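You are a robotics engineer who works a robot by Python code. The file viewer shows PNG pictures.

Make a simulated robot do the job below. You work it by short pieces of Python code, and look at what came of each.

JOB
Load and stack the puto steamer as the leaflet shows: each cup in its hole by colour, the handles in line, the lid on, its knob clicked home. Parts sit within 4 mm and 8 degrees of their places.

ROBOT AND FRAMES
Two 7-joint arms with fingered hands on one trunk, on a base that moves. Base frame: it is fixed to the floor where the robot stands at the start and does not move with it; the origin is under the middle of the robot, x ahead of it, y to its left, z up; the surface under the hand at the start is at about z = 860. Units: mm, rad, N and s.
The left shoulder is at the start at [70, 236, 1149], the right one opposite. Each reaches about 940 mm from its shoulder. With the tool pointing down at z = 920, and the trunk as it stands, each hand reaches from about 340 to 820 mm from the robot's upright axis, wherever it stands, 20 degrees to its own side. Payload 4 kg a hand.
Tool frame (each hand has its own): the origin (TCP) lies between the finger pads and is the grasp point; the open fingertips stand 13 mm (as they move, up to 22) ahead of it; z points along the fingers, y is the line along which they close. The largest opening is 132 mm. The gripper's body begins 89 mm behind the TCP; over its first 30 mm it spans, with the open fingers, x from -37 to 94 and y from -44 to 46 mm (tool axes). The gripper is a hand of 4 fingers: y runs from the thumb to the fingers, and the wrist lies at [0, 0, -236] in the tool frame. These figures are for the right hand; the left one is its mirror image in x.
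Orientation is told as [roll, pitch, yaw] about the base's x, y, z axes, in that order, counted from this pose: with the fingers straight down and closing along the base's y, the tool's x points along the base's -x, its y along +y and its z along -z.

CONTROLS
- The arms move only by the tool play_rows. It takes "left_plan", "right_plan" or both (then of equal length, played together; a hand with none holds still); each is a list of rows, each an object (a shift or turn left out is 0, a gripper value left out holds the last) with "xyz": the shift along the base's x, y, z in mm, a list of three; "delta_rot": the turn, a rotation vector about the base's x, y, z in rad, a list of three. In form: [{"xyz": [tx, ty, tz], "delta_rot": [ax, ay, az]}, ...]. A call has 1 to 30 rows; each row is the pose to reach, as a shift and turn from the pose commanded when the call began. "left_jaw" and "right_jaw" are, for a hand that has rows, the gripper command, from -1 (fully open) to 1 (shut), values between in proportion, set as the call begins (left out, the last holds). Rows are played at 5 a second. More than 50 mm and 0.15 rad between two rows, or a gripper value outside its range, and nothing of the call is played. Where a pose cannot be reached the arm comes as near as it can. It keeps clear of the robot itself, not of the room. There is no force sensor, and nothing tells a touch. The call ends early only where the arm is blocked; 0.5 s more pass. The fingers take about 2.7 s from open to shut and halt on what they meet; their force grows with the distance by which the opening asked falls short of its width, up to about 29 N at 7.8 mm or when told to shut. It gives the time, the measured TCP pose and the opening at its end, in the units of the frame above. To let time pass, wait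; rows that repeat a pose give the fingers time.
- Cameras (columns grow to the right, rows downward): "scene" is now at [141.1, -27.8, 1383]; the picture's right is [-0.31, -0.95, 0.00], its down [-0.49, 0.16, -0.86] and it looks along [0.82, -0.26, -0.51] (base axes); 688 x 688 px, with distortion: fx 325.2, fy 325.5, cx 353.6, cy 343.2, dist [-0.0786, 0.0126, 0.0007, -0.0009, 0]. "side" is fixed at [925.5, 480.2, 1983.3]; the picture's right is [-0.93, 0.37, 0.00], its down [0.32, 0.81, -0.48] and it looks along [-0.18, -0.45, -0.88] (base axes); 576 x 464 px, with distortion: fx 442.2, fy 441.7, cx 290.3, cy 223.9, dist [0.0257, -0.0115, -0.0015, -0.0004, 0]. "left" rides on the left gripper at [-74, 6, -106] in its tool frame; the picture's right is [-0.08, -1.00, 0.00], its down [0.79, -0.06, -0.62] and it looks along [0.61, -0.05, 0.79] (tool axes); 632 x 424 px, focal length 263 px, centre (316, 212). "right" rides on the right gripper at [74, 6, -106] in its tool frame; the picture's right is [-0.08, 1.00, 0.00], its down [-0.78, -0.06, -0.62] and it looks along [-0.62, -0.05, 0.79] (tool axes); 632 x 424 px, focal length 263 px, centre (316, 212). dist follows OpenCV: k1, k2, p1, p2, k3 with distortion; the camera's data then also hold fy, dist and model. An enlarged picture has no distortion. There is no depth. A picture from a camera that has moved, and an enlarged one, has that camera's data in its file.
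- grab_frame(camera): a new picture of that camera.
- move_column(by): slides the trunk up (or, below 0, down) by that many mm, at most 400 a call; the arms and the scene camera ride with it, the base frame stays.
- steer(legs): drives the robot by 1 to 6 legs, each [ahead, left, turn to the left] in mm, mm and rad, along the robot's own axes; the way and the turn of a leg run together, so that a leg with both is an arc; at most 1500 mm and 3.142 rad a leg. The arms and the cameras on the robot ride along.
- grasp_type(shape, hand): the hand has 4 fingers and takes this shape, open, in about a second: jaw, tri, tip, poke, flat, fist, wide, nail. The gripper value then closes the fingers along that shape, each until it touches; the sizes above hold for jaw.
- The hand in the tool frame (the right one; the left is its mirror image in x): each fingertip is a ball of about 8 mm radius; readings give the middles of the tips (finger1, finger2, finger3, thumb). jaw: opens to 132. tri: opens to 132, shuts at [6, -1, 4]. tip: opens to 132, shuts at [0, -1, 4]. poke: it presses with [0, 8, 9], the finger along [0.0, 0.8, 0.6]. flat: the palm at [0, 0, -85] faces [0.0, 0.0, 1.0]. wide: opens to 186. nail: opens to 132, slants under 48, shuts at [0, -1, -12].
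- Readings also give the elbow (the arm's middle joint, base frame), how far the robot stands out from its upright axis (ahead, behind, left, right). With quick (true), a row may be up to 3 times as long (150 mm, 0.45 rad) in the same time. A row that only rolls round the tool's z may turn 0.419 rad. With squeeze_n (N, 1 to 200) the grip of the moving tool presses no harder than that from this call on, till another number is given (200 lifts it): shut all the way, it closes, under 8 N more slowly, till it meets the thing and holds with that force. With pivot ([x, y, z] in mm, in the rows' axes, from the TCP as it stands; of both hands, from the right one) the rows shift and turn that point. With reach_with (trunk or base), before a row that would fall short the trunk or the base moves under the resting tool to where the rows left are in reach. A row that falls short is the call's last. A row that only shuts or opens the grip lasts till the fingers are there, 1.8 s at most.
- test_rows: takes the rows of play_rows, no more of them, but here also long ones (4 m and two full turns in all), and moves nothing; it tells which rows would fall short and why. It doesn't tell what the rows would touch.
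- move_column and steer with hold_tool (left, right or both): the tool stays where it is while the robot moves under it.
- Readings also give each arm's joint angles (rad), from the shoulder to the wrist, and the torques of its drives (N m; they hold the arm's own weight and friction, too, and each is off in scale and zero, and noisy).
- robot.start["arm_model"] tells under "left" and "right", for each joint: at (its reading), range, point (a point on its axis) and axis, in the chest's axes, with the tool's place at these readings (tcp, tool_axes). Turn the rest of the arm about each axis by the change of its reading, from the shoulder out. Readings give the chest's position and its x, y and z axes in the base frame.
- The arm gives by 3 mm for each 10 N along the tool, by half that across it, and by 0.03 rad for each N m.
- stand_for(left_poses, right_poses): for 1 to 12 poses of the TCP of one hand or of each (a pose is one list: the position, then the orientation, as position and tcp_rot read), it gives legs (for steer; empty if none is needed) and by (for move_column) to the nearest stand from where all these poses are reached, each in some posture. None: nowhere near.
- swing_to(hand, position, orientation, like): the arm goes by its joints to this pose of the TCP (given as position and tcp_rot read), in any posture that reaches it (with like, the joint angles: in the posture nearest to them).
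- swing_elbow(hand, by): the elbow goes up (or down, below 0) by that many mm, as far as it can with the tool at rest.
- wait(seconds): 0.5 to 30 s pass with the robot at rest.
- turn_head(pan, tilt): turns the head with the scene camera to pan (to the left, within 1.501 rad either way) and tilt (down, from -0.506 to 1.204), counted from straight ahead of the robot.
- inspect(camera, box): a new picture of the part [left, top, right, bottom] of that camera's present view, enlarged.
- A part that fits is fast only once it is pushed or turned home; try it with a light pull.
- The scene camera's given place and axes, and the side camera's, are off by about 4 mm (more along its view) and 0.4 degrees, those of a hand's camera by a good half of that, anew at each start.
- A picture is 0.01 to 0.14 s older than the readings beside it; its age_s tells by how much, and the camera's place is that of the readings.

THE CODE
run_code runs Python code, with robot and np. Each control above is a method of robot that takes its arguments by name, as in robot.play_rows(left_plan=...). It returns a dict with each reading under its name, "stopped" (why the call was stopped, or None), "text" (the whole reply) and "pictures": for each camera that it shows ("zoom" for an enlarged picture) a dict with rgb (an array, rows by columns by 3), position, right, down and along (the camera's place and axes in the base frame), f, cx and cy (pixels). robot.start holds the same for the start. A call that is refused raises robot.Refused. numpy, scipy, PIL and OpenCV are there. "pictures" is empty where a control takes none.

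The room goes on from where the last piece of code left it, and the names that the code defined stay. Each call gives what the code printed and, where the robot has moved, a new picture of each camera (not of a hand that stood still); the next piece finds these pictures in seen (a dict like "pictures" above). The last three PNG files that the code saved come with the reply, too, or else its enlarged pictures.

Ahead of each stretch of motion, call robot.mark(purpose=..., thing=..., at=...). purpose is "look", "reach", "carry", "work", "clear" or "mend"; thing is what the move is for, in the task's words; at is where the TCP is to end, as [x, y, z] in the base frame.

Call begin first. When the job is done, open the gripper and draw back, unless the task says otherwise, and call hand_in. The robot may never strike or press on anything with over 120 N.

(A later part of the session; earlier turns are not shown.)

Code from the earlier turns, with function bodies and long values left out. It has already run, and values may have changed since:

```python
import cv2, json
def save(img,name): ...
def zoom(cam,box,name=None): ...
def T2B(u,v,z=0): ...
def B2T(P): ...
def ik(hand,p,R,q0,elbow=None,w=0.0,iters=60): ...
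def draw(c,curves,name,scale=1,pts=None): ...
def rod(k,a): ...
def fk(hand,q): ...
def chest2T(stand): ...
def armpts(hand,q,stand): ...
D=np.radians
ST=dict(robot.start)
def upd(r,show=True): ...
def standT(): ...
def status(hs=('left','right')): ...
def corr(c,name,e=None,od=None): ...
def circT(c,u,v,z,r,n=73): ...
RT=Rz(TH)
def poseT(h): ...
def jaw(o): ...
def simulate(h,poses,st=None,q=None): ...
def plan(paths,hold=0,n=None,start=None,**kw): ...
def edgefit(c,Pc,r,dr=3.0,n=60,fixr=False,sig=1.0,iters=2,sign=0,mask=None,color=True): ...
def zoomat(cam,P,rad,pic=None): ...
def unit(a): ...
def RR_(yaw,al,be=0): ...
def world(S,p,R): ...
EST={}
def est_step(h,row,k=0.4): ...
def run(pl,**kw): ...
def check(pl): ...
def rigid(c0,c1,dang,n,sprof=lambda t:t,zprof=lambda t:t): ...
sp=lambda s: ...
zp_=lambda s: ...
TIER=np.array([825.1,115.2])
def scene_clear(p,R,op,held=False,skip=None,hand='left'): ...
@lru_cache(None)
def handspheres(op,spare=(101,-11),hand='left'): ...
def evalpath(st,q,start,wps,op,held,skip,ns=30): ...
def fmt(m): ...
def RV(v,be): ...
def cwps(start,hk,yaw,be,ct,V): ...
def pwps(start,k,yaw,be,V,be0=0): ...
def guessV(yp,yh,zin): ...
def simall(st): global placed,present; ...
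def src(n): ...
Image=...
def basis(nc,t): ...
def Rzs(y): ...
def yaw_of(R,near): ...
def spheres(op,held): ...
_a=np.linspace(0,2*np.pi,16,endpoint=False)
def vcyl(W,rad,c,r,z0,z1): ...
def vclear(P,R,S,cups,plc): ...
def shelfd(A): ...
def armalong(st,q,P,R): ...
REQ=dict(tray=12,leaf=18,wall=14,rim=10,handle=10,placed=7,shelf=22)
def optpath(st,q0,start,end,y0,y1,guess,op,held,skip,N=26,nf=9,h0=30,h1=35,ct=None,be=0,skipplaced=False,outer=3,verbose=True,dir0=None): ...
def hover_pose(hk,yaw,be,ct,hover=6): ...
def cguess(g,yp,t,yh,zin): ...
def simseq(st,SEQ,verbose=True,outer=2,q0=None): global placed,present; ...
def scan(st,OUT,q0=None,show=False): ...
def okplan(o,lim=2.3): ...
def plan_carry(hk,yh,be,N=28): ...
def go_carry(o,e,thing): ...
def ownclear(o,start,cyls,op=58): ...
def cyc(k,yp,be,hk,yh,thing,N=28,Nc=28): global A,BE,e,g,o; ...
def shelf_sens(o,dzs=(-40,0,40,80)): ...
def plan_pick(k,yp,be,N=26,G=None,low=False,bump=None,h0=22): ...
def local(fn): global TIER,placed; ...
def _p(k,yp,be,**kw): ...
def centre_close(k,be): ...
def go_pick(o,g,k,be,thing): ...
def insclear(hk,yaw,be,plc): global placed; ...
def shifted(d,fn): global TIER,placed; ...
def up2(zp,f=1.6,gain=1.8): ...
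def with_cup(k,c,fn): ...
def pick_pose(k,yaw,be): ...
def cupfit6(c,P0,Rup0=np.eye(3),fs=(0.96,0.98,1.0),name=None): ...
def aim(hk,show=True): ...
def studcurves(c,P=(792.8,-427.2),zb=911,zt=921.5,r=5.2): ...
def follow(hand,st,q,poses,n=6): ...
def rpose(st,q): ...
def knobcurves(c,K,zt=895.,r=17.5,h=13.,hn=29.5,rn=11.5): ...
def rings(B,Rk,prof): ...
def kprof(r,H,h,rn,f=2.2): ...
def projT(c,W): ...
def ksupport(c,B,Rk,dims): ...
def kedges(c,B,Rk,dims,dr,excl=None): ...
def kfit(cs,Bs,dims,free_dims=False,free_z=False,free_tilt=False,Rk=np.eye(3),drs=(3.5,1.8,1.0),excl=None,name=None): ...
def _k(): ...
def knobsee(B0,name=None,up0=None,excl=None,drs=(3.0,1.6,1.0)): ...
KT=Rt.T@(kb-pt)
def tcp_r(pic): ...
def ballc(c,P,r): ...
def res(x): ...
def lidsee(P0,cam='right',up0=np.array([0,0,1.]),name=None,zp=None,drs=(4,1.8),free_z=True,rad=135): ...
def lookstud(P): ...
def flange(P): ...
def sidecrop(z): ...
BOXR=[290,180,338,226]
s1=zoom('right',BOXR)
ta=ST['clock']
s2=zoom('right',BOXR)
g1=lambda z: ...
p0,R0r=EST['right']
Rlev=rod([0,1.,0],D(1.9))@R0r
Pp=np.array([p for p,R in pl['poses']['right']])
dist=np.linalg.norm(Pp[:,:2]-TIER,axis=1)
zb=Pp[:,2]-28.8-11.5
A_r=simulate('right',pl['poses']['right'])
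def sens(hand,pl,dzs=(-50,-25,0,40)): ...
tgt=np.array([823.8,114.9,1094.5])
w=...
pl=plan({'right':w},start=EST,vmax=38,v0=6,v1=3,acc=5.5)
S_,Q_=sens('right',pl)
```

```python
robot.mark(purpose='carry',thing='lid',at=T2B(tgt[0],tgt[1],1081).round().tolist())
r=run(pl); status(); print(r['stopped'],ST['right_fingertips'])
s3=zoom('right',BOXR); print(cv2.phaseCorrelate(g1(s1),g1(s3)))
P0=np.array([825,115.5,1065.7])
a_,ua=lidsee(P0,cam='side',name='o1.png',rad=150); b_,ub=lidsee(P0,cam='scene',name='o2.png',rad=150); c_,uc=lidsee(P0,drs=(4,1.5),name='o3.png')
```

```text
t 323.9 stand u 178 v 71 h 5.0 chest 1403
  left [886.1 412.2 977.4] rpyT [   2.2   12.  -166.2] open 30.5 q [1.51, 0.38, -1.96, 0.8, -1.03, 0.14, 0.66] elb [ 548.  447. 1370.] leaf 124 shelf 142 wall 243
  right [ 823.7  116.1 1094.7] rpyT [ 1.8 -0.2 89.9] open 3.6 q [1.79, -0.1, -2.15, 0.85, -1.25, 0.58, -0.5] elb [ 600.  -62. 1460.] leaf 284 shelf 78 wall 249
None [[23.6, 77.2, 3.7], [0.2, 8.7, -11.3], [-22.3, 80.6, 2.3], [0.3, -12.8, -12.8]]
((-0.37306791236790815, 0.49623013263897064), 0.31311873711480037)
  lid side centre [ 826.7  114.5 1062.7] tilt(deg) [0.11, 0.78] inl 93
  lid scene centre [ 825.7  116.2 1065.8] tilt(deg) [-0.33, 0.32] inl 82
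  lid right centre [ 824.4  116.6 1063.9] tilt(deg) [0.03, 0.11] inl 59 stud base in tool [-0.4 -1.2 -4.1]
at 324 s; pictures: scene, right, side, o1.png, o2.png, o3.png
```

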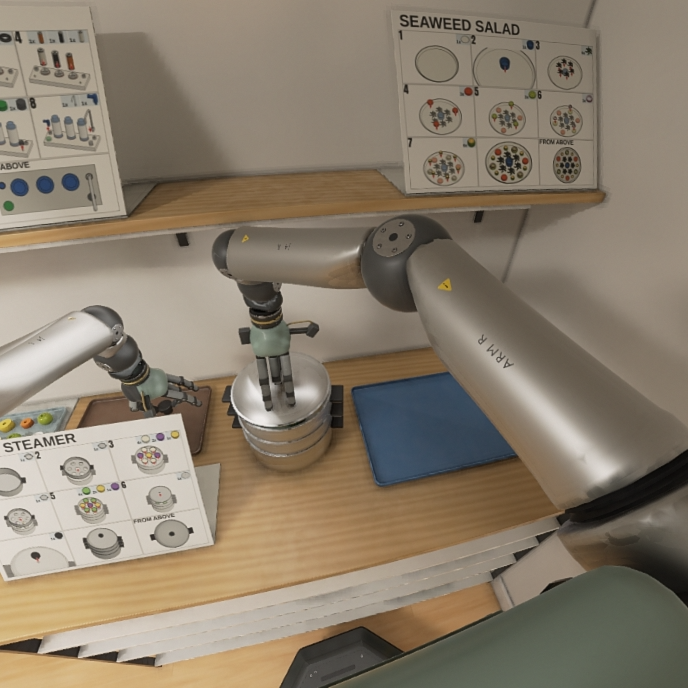

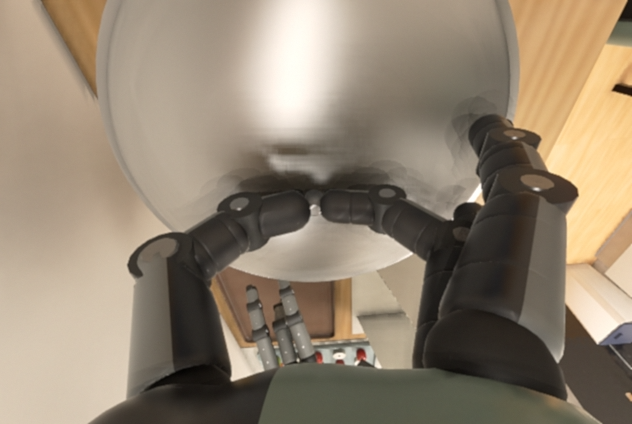

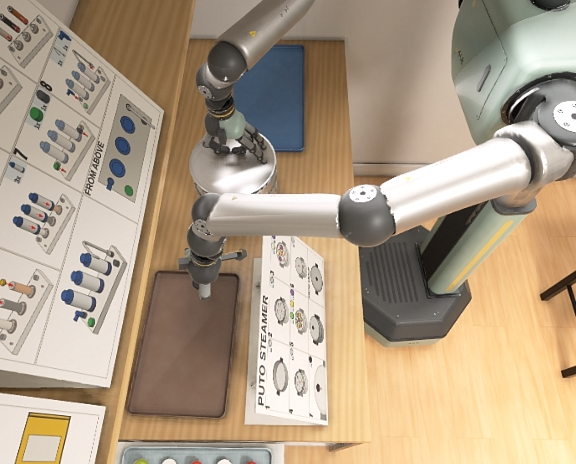

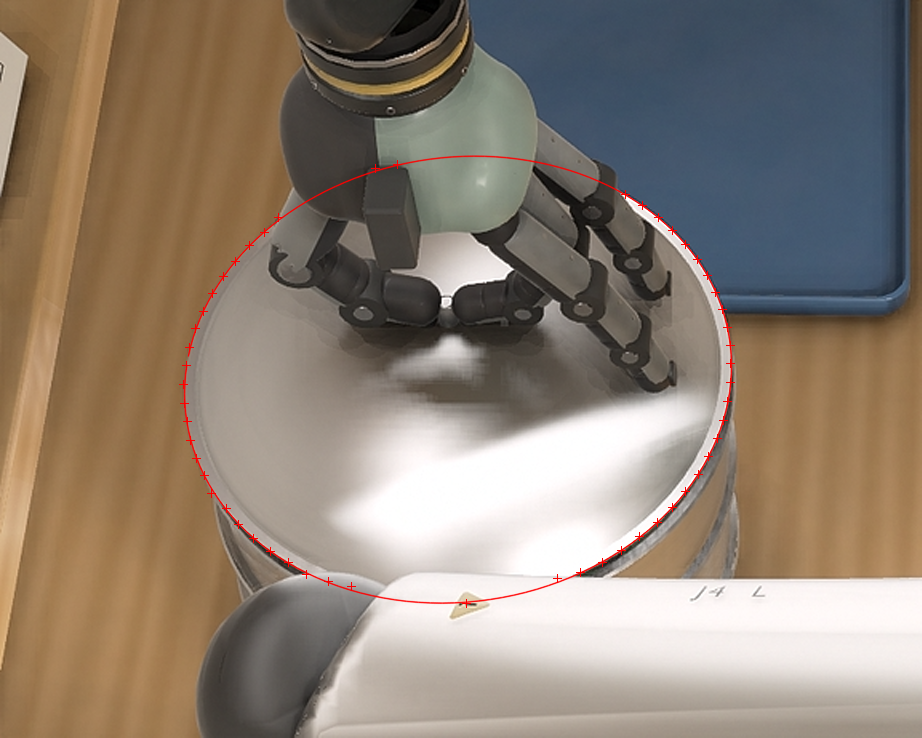

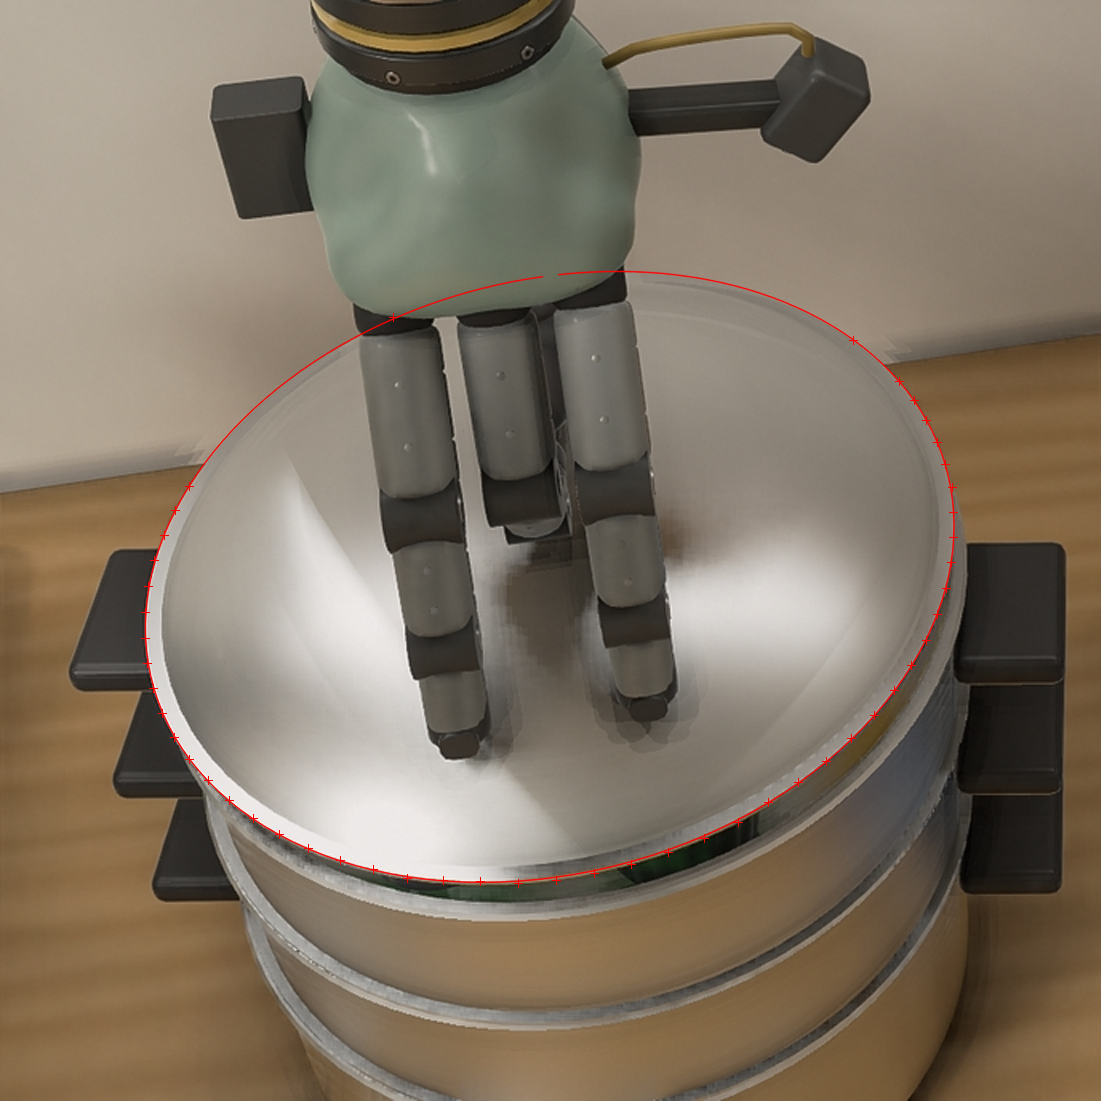

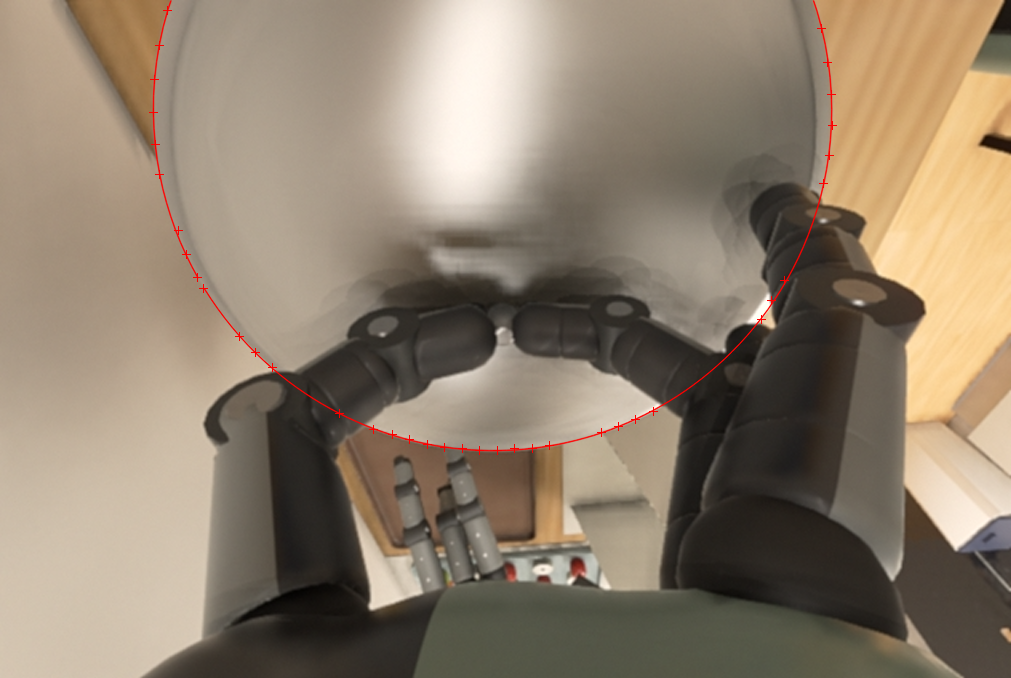

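```python
def relfit(cam,zl,name=None):
    zp=zoomat(cam,T2B(*TIER,1050),125); c=corr(zp,cam); o_=B2T(c['position']); az=np.arctan2(*(RT@np.r_[o_[:2]-TIER,0])[1::-1]); near=lambda w:(lambda a:np.abs((a-az+np.pi)%(2*np.pi)-np.pi)<w)
    L_,r1,q1,_,p1=edgefit(c,T2B(825.8,116,zl),110.9,dr=2.5,fixr=True,sig=0.7,n=240,mask=near(2.0)); out=[B2T(L_)]; cur=[circT(c,*B2T(L_),110.9)]; pts=list(p1)
    for z in (1049.2,999.2,949.2):
        c0=(827.2,114.5) if cam=='scene' else (826,113.3)
        Pc,r2,q2,_,p2=edgefit(c,T2B(*c0,z),111.7,dr=1.5,fixr=True,sig=0.7,n=240,mask=near(1.35)); out.append(np.r_[B2T(Pc),q2]); cur.append(circT(c,*B2T(Pc),111.7)); pts+=list(p2)
    print(cam,'lid',out[0],'q %.2f'%q1,'rims',[x.round(1).tolist() for x in out[1:]])
    if name: draw(c,cur[:2],name,scale=2,pts=pts[::4])
relfit('scene',1065,'o1.png'); relfit('side',1065,'o2.png')
```

```text
scene lid [ 826.   116.3 1065. ] q 0.72 rims [[827.4, 114.3, 1049.2, 0.4], [827.1, 114.7, 999.2, 0.4], [826.7, 116.1, 949.2, 0.4]]
side lid [ 826.4  116.4 1065. ] q 0.65 rims [[827.2, 113.1, 1049.2, 0.3], [825.6, 114.7, 999.2, 0.4], [826.7, 111.9, 949.2, 0.2]]
at 324 s; pictures: o1.png, o2.png
```

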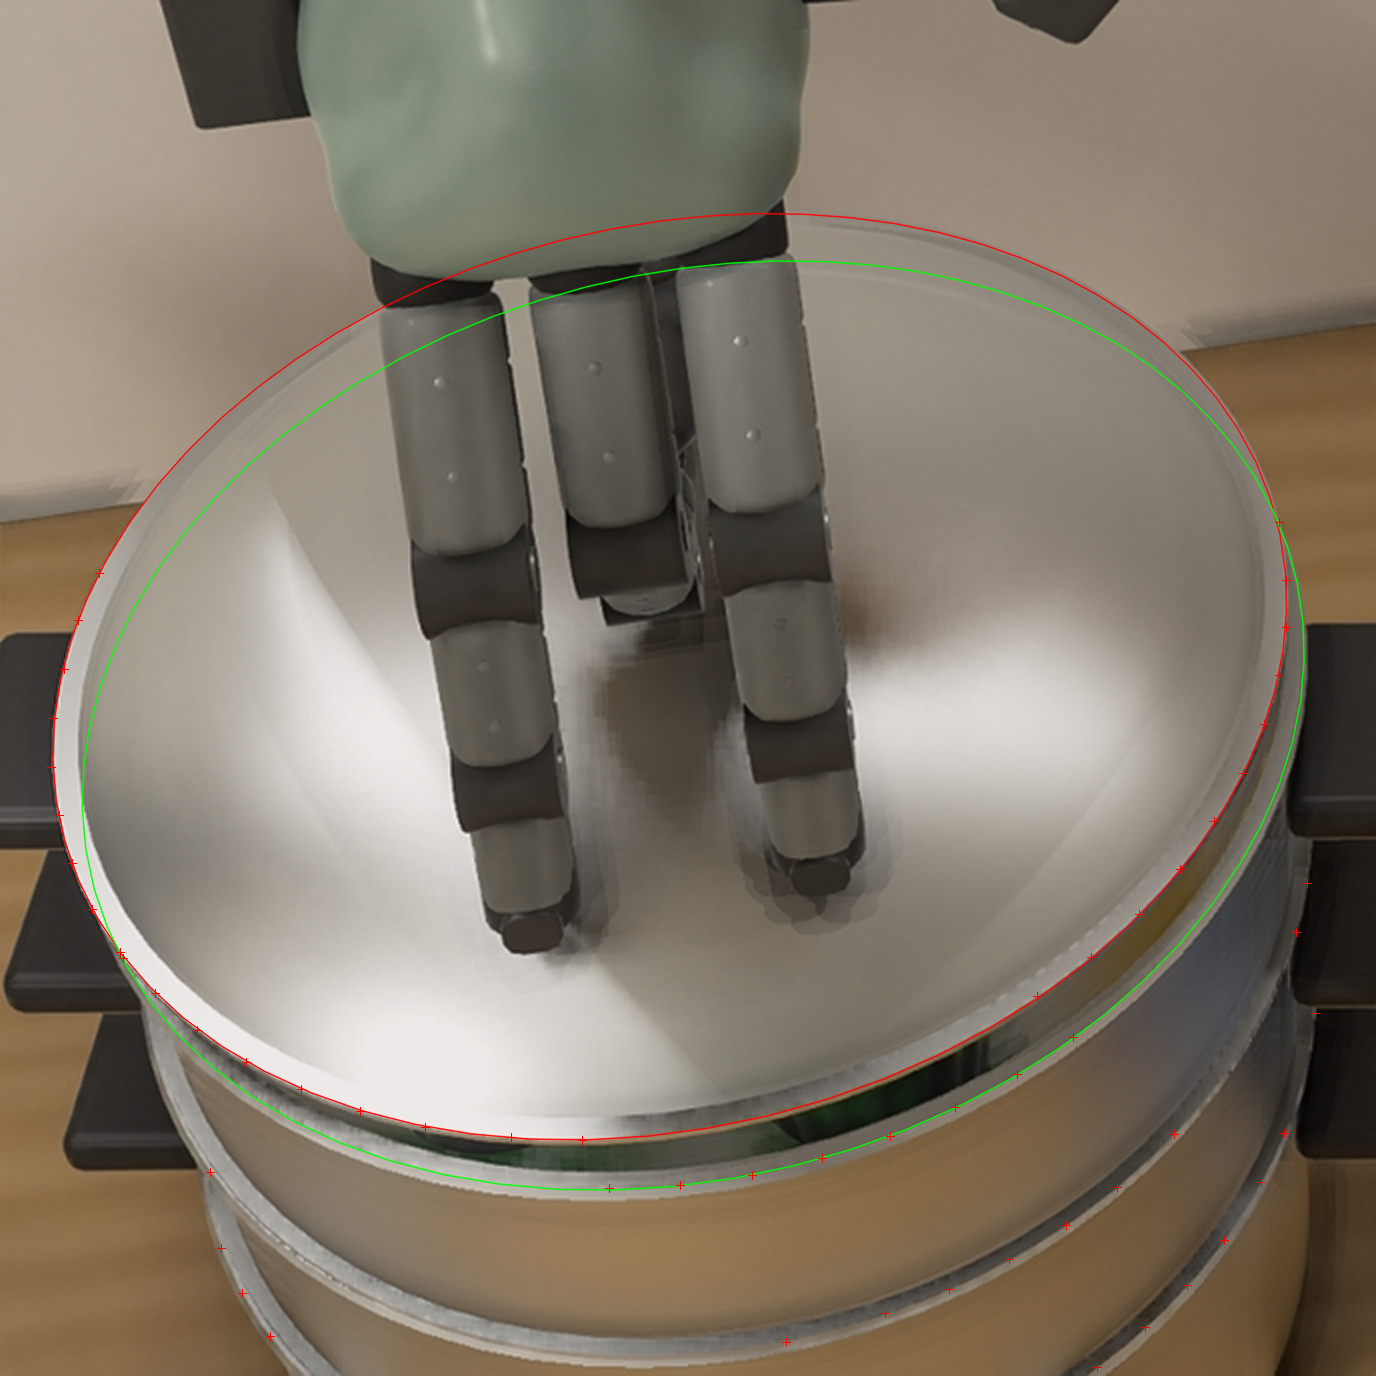

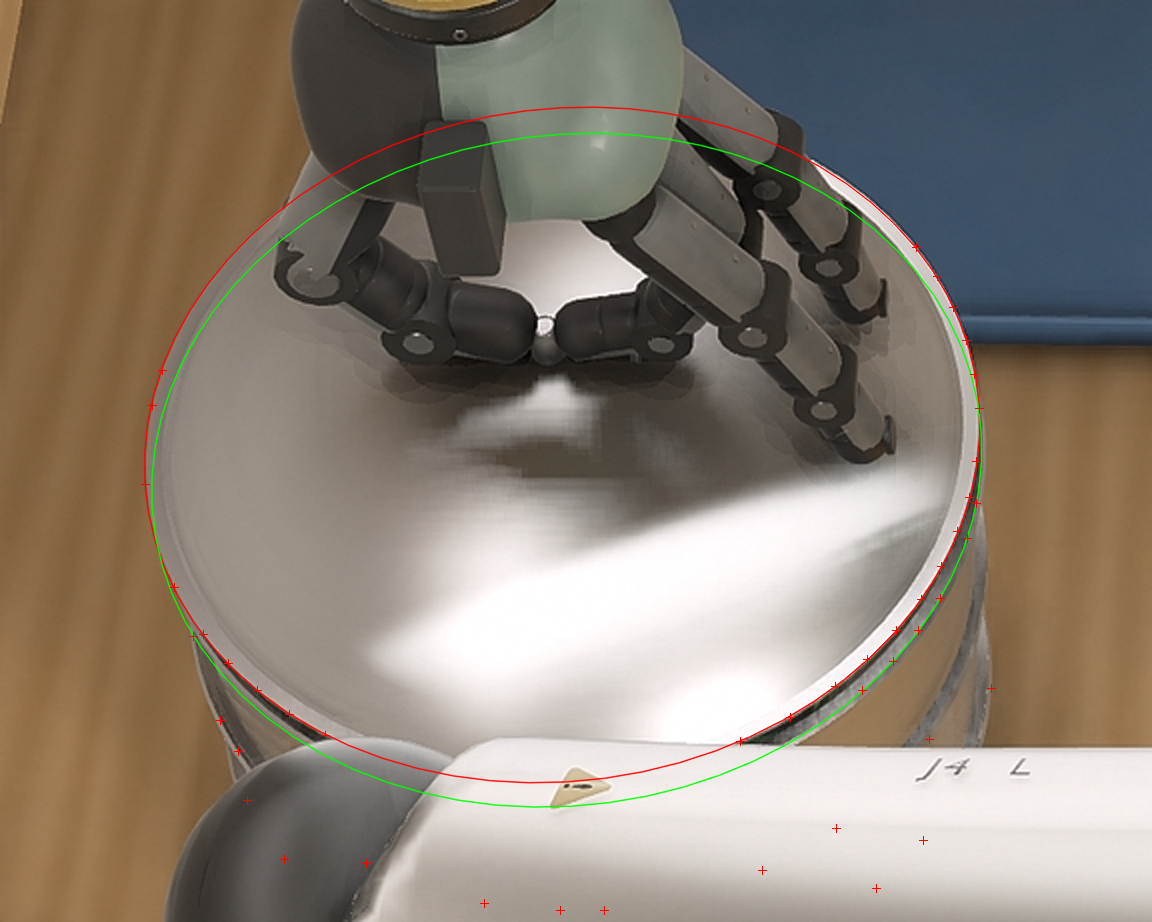

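```python
rows=[{'xyz':(RT@np.array([0.2*f,-2.1*f,z])).round(2).tolist()} for f,z in ((0.8,-0.5),(1,-2),(1,-5),(1,-8.5),(1,-11),(1,-12.8))]
tq1=np.array(ST['right_joint torques'])
r=upd(robot.play_rows(right_plan=rows)); est_step('right',rows[-1]); status(('right',)); print(r['stopped'],ST['right_fingertips'],np.array(ST['right_joint torques'])-tq1)
P0=np.array([826,114.5,1051.5])
a_,ua=lidsee(P0,cam='side',rad=150,drs=(2.5,1.5)); b_,ub=lidsee(P0,cam='scene',rad=150,drs=(2.5,1.5)); c_,uc=lidsee(P0-[1.5,0,0],drs=(3,1.5))
zp=zoomat('scene',T2B(*TIER,1030),135); Image.fromarray(zp['rgb']).resize((1200,1200),Image.BICUBIC).save('o1.png'); zp=zoomat('side',T2B(*TIER,1040),125); Image.fromarray(zp['rgb']).resize((1152,928),Image.BICUBIC).save('o2.png')
```

```text
t 325.4 stand u 178 v 70 h 5.0 chest 1403
  right [ 823.4  113.2 1081.2] rpyT [ 1.9 -0.1 89.8] open 3.6 q [1.77, -0.1, -2.16, 0.85, -1.24, 0.57, -0.5] elb [ 602.  -63. 1452.] leaf 277 shelf 82 wall 248
None [[23.6, 77.2, 3.7], [0.2, 8.7, -11.3], [-22.3, 80.6, 2.3], [0.3, -12.8, -12.8]] [-0.2  1.4  0.2  0.6  0.1 -0.1  0. ]
  lid side centre [ 825.8  117.1 1056.2] tilt(deg) [-0.74, -0.38] inl 82
  lid scene centre [ 825.2  114.2 1054.5] tilt(deg) [-0.11, -0.01] inl 83
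  lid right centre [ 825.2  114.6 1051.5] tilt(deg) [-0.3, -0.08] inl 55 stud base in tool [-0.7 -0.5 -4.6]
at 325 s; pictures: scene, right, side, o1.png, o2.png
```

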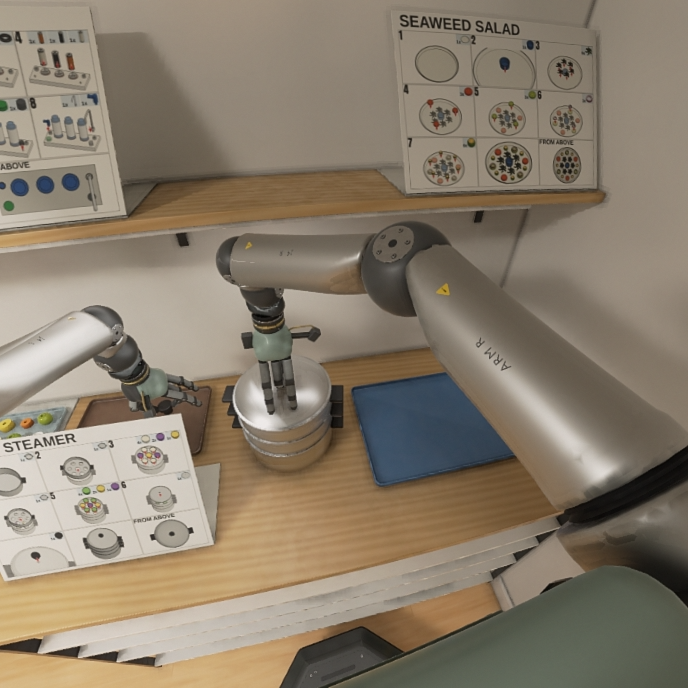

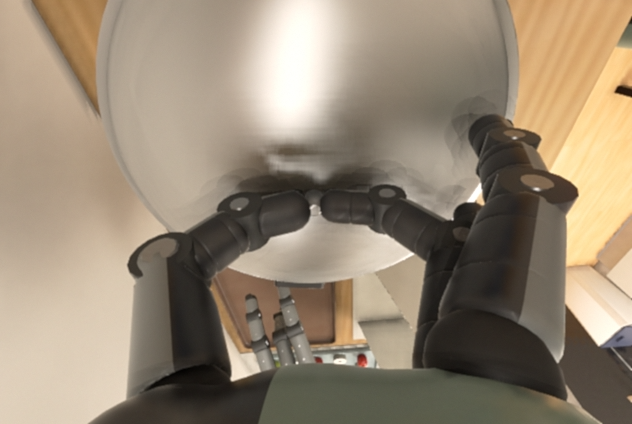

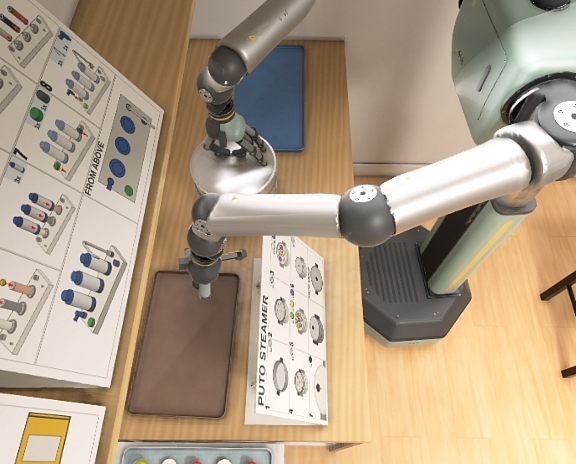

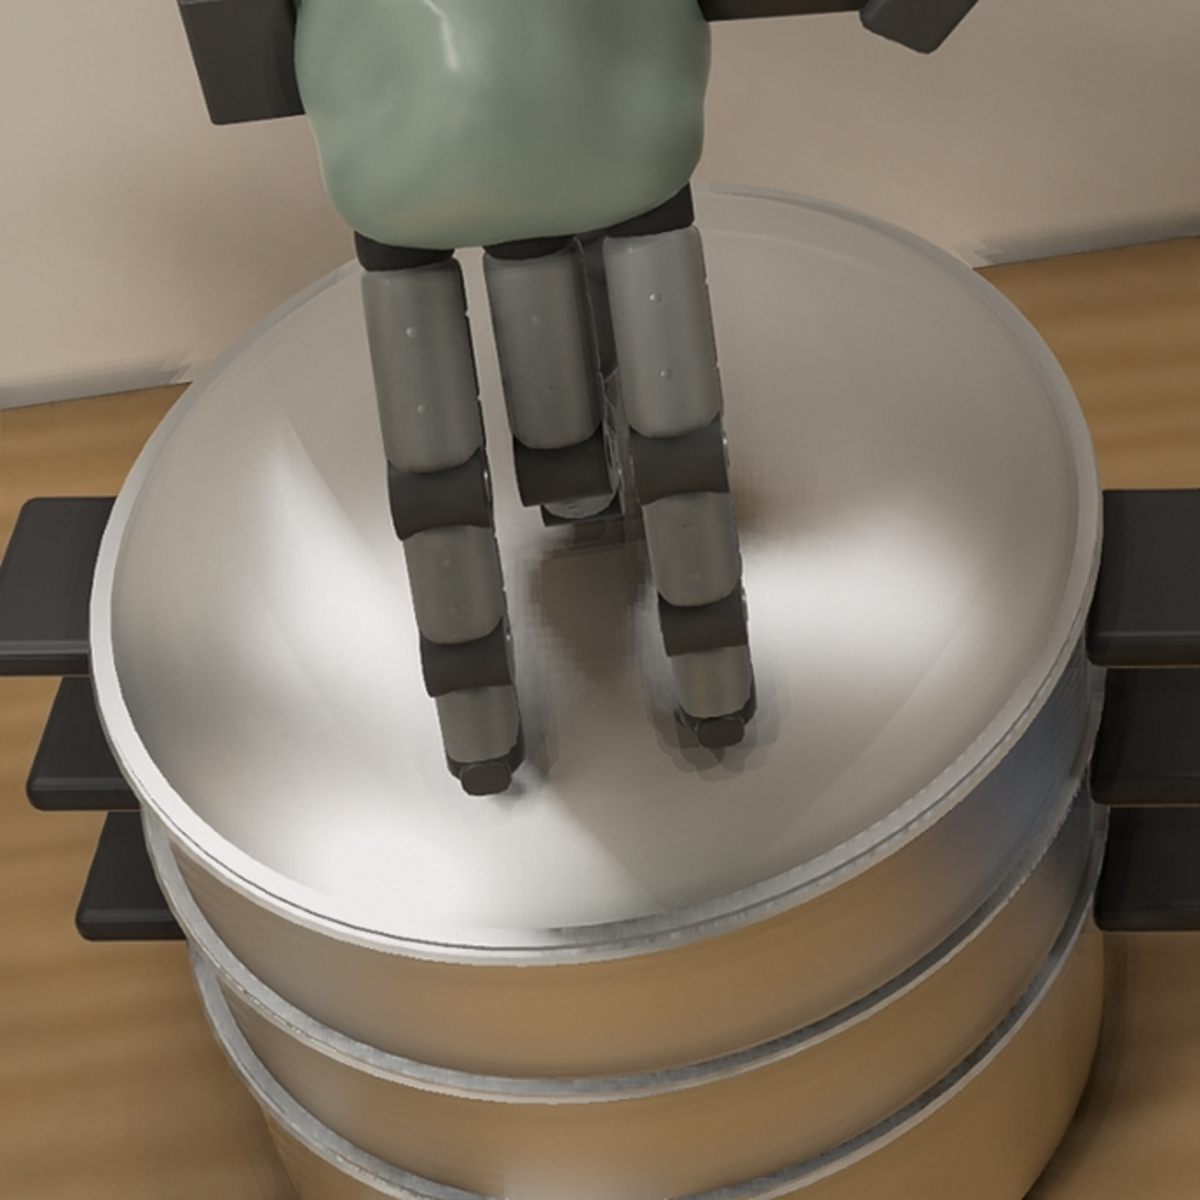

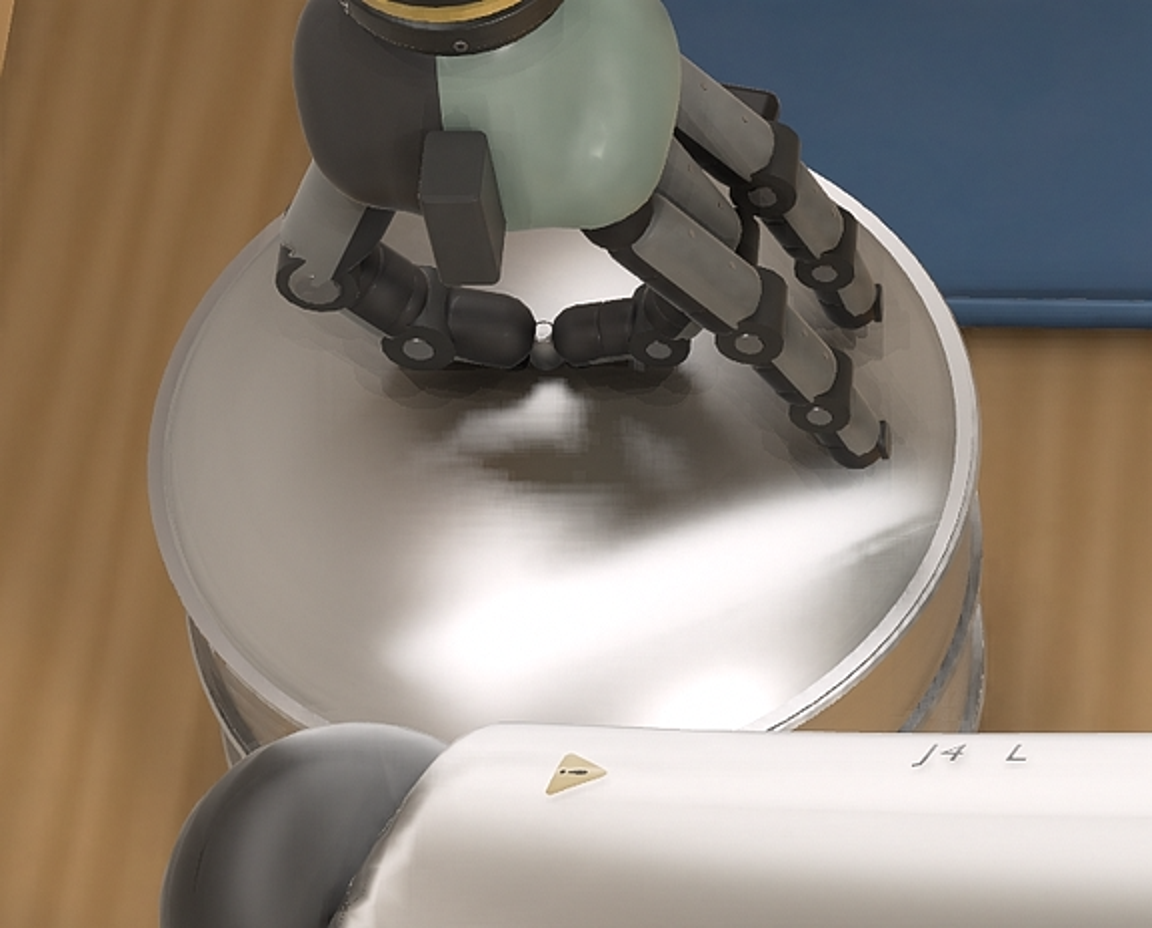

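```python
RB_=np.array([715,-95,1150.])
robot.mark(purpose='clear',thing='lid',at=T2B(*RB_).round().tolist())
row={'xyz':[0,0,-0.4]}
r=upd(robot.play_rows(right_plan=[row,row],right_jaw=jaw(15))); est_step('right',row); print(ST['right_opening'],ST['right_fingertips'])
c_,uc=lidsee(np.array([825,114.6,1051.2]),drs=(2.5,1.5))
p0,R0r=EST['right']; w=[(p0+[-1,0,30],R0r,14),(RB_,RR_(64,0,0))]
pl=plan({'right':w},start=EST,v0=5,v1=7,acc=8); S_,Q_=sens('right',pl); print(S_.min(0),[p.round(0).tolist() for p,R in pl['poses']['right'][:5]])
if check(pl) and S_.min()>9 and ST['right_opening']>12:
    r=run(pl); status(); print(r['stopped'])
    P0=np.array([826,114.5,1051.5])
    a_,ua=lidsee(P0,cam='side',rad=150,drs=(2.5,1.5)); b_,ub=lidsee(P0,cam='scene',rad=150,drs=(2.5,1.5),name='o1.png'); c_,uc=lidsee(P0,drs=(3,1.5),zp=zoomat('right',T2B(*TIER,1055),120),name='o2.png')
```

```text
16.0 [[23.6, 77.2, 3.7], [-0.5, 15.1, -11.5], [-22.3, 80.6, 2.3], [0.5, -19.1, -13.6]]
  lid right centre [ 825.3  114.2 1051.3] tilt(deg) [-0.35, -0.42] inl 49 stud base in tool [ 0.4 -0.6 -4.8]
[16.2 18.5 30.5 38.1] [[823.0, 113.0, 1089.0], [822.0, 113.0, 1103.0], [814.0, 97.0, 1114.0], [802.0, 73.0, 1119.0], [786.0, 42.0, 1124.0]]
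  sim right leaf 281 shelf 73 wall 246 err 0 q end [1.95, 0.67, -1.92, 1.8, -1.4, 0.26, 0.07]
  rows 11 every row is in reach
t 329.8 stand u 178 v 71 h 5.0 chest 1402
  left [886.  411.6 977.6] rpyT [   2.2   12.  -166.2] open 30.5 q [1.51, 0.38, -1.96, 0.79, -1.03, 0.15, 0.65] elb [ 547.  445. 1370.] leaf 123 shelf 142 wall 244
  right [ 714.2  -98.1 1150.3] rpyT [ 0.1  0.  64. ] open 15.0 q [2.08, 0.66, -2.1, 1.86, -1.27, 0.32, 0.11] elb [ 545. -324. 1530.] leaf 470 shelf 161 wall 264
None
  lid side centre [ 825.9  116.3 1055.3] tilt(deg) [-0.69, -0.04] inl 108
  lid scene centre [ 826.3  114.3 1053.7] tilt(deg) [-0.24, -0.11] inl 88
  lid right centre [ 826.8  113.9 1054.2] tilt(deg) [0.13, -0.05] inl 79 stud base in tool [-237.9   -7.    62.7]
at 330 s; pictures: scene, right, side, o1.png, o2.png
```

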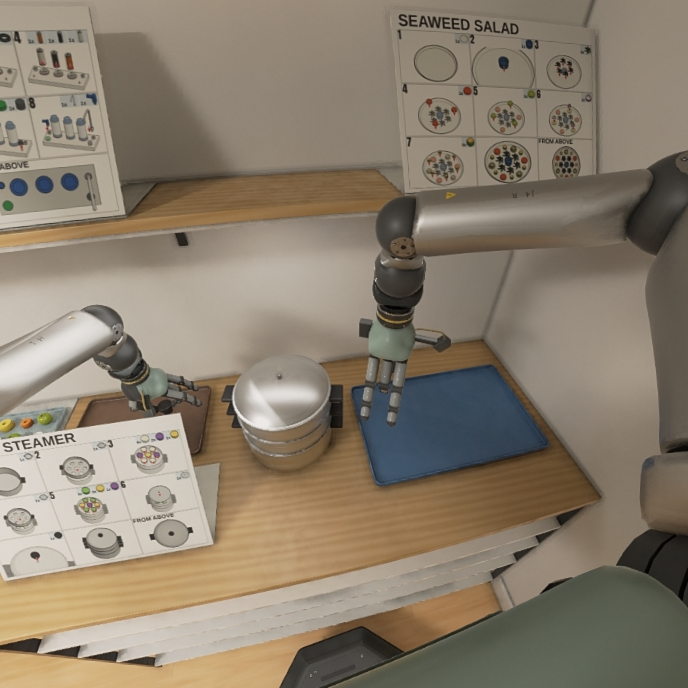

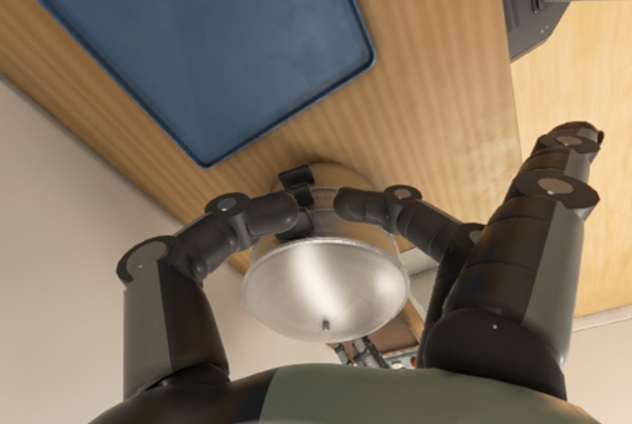

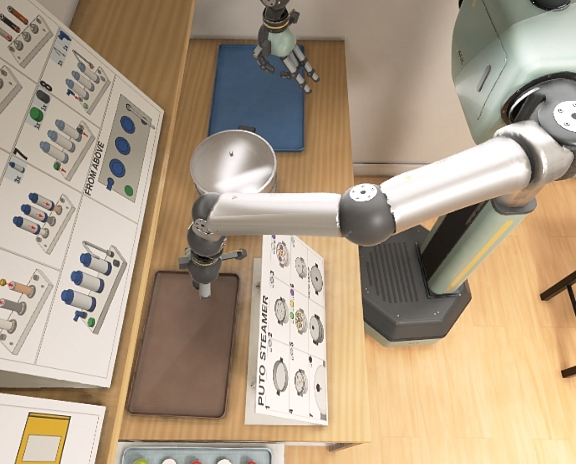

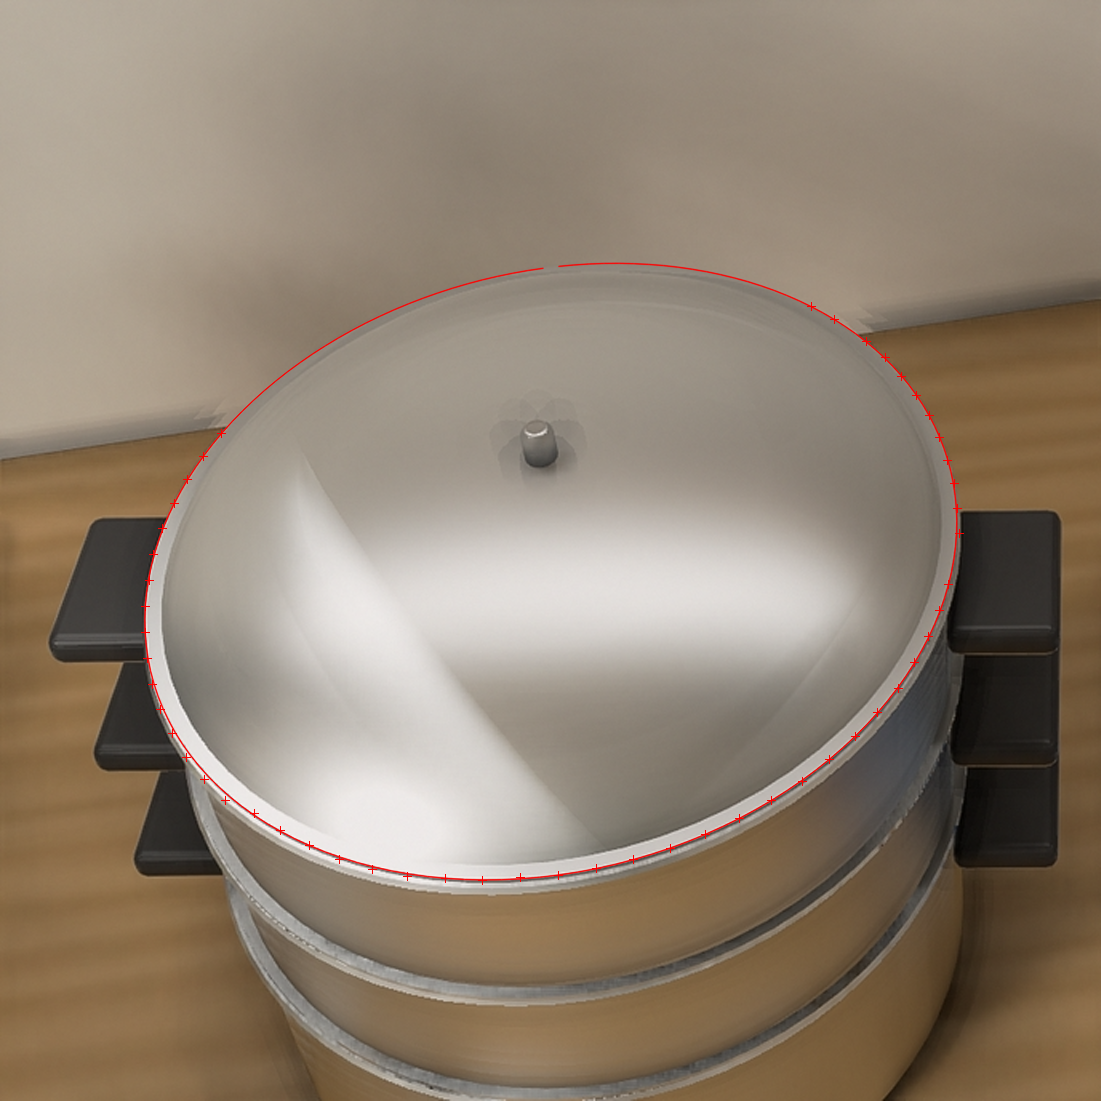

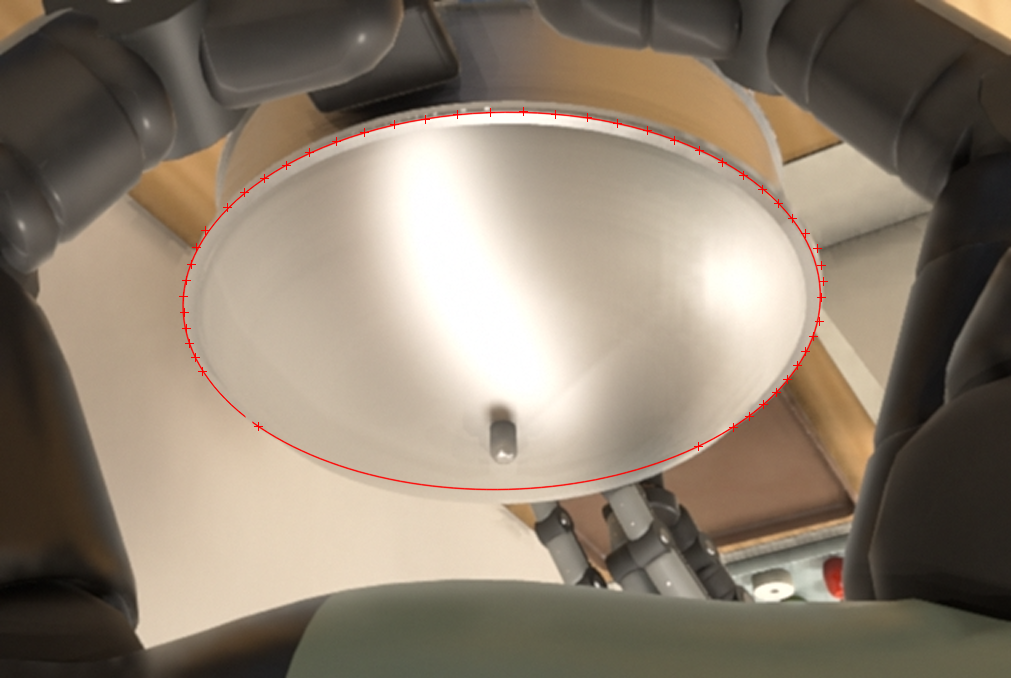

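```python
STUD=np.array([825.5,114.5,1084.]); 
ZS={cam:zoomat(cam,T2B(*STUD[:2],1098),32) for cam in('right','scene','side')}
ims=[]
for cam,z_ in ZS.items():
    c=corr(z_,cam); im=np.ascontiguousarray(np.clip(z_['rgb']*1.1,0,255).astype(np.uint8)); uv=projT(c,(STUD+[0,0,6])[None])[0]; s=20/(c['f']/((T2B(*STUD)-c['position'])@c['along']))
    M=np.array([[s,0,250-s*uv[0]],[0,s,250-s*uv[1]]]); im=cv2.warpAffine(im,M,(500,500),flags=cv2.INTER_CUBIC)
    for cu in (circT(c,*STUD,4.5),circT(c,*STUD[:2],1094.8,2.8)): cv2.polylines(im,[np.round((np.array(cu)*s+M[:,2])*16).astype(np.int32)],False,(255,0,0),1,cv2.LINE_AA,4)
    ims.append(im)
save(np.hstack(ims),'o1.png')
_sph,_vcl=spheres,vclear; KUP=np.array([0.225,0.034,-0.974])
def spheres(op,held):
    S=_sph(op,False)
    if held=='k':
        e1=np.cross(KUP,[0,1.,0]); e1/=np.linalg.norm(e1); e2=np.cross(KUP,e1); Kp=[np.r_[KT+12*(np.cos(t)*e1+np.sin(t)*e2),0] for t in _a]
        S=np.vstack([S,handspheres(op,(78,4.5),'left')[1],Kp])
    return S
def vclear(P,R,S,cups,plc):
    out=_vcl(P,R,S,cups,[]); W=np.einsum('nij,mj->nmi',R,S[:,:3])+P[:,None]; r=np.hypot(W[...,0]-STUD[0],W[...,1]-STUD[1])
    prof=lambda r:np.interp(r,[0,20,40,60,80,95,105,112],[1084,1083.5,1081,1076,1068,1060,1053,1052])
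    d=np.where(r<112,(W[...,2]-prof(r))*0.9,np.hypot(r-112,np.maximum(W[...,2]-1052,0)))
    out['rim']=(d-S[:,3]).min(1); out['placed']=vcyl(W,S[:,3],STUD[:2],12,0,1094.8); return out
RK2=RR_(193,2,13); KH=(STUD+[-2.2,-0.3,16]-RK2@KT,RK2); print(KH[0])
start=EST['left']; G=np.array([[885,370,1020,194],[870,300,1080,194],[845,220,1122,194],[828,140,1132,193]])
REQ0=dict(REQ); REQ.update(rim=14,handle=14,leaf=20,placed=8)
o=optpath(standT(),np.array(ST['left_joint angles']),start,KH,194,193,G,31,'k',None,N=20,h0=0,h1=3); print(o['X'].round(0).tolist()); S_,Q_=sens('left',o); print(S_.min(0),o['q']); print(okplan(o))
Ar=armpts('right',np.array(ST['right_joint angles']),standT()); pr,Rr=poseT('right'); Wr=np.vstack([world(np.vstack(handspheres(15,(78,4),'right')),pr,Rr),np.c_[Ar,np.full(len(Ar),45)]])
Al=armpts('left',o['q'],standT()); Wl=np.vstack([world(spheres(31,'k'),*KH),np.c_[Al,np.full(len(Al),45)]]); print('gap',(np.linalg.norm(Wl[:,None,:3]-Wr[None,:,:3],axis=2)-Wl[:,None,3]-Wr[None,:,3]).min())
```

```text
[ 821.2  112.1 1125.4]
    leaf 32.5 rim 14.6 handle 14.0 placed 5.2 shelf 23.1 err 0.0 jm 0.90 vmax 24.5 wmax 0.2 amax 6.9
[[886.0, 412.0, 978.0, 193.0], [887.0, 410.0, 982.0, 193.0], [889.0, 403.0, 992.0, 194.0], [890.0, 394.0, 1004.0, 194.0], [892.0, 383.0, 1017.0, 194.0], [892.0, 370.0, 1032.0, 194.0], [892.0, 354.0, 1046.0, 194.0], [890.0, 337.0, 1059.0, 194.0], [887.0, 319.0, 1072.0, 194.0], [883.0, 298.0, 1083.0, 194.0], [878.0, 277.0, 1093.0, 194.0], [872.0, 256.0, 1103.0, 194.0], [865.0, 234.0, 1111.0, 194.0], [858.0, 212.0, 1119.0, 194.0], [851.0, 190.0, 1125.0, 193.0], [844.0, 170.0, 1130.0, 193.0], [837.0, 152.0, 1133.0, 193.0], [831.0, 136.0, 1134.0, 193.0], [826.0, 123.0, 1133.0, 193.0], [822.0, 115.0, 1128.0, 193.0], [821.0, 112.0, 1125.0, 193.0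]]
[10.3 15.9 23.1 36. ] [ 1.7  0.  -1.8  1.1 -1.4  0.   1.2]
   test: every row is in reach
True
gap 107.90357982975257
at 330 s; pictures: scene, side, o1.png
```

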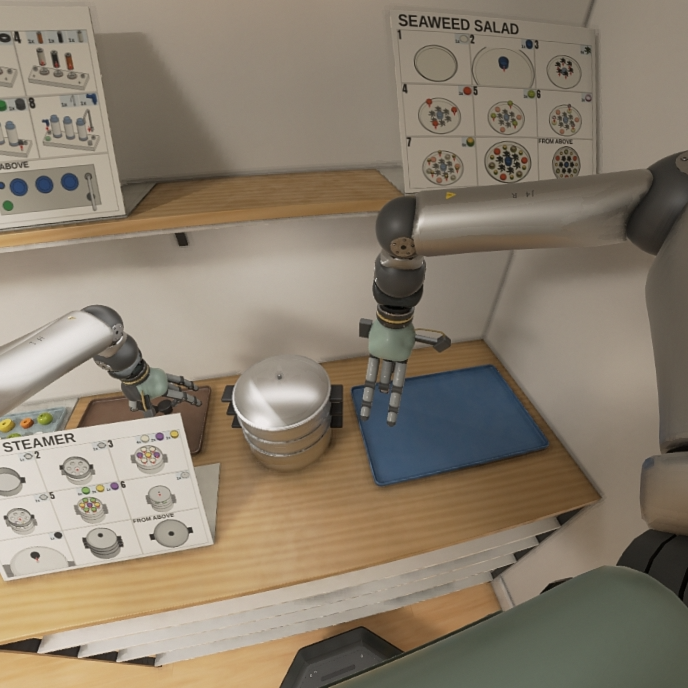

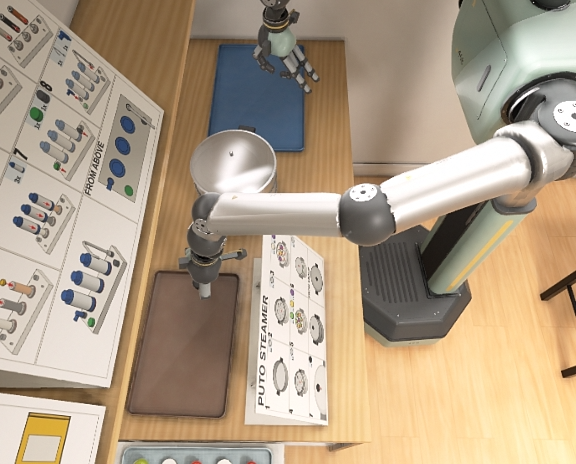

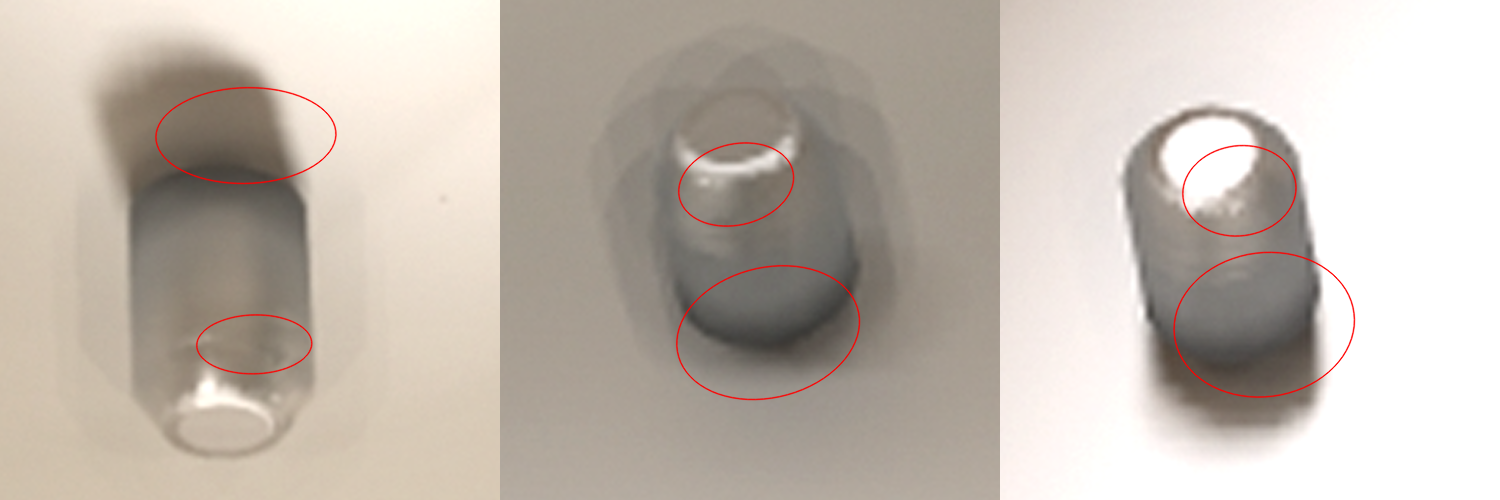

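```python
ims=[]
for cam,angs in (('right',(200,243,290)),('scene',(120,180,240)),('side',(150,190,30))):
    row=[]
    for an in angs:
        P=np.r_[TIER+111*unit(an),1049]; z_=zoomat(cam,T2B(*P),20); c=corr(z_,cam); uv=projT(c,P[None])[0]; s=14/(c['f']/((T2B(*P)-c['position'])@c['along']))
        M=np.array([[s,0,240-s*uv[0]],[0,s,180-s*uv[1]]]); row.append(cv2.warpAffine(np.ascontiguousarray(z_['rgb']),M,(480,360),flags=cv2.INTER_CUBIC))
    ims.append(np.hstack(row))
save(np.vstack(ims),'o1.png')
```

```text
at 330 s; pictures: o1.png
```

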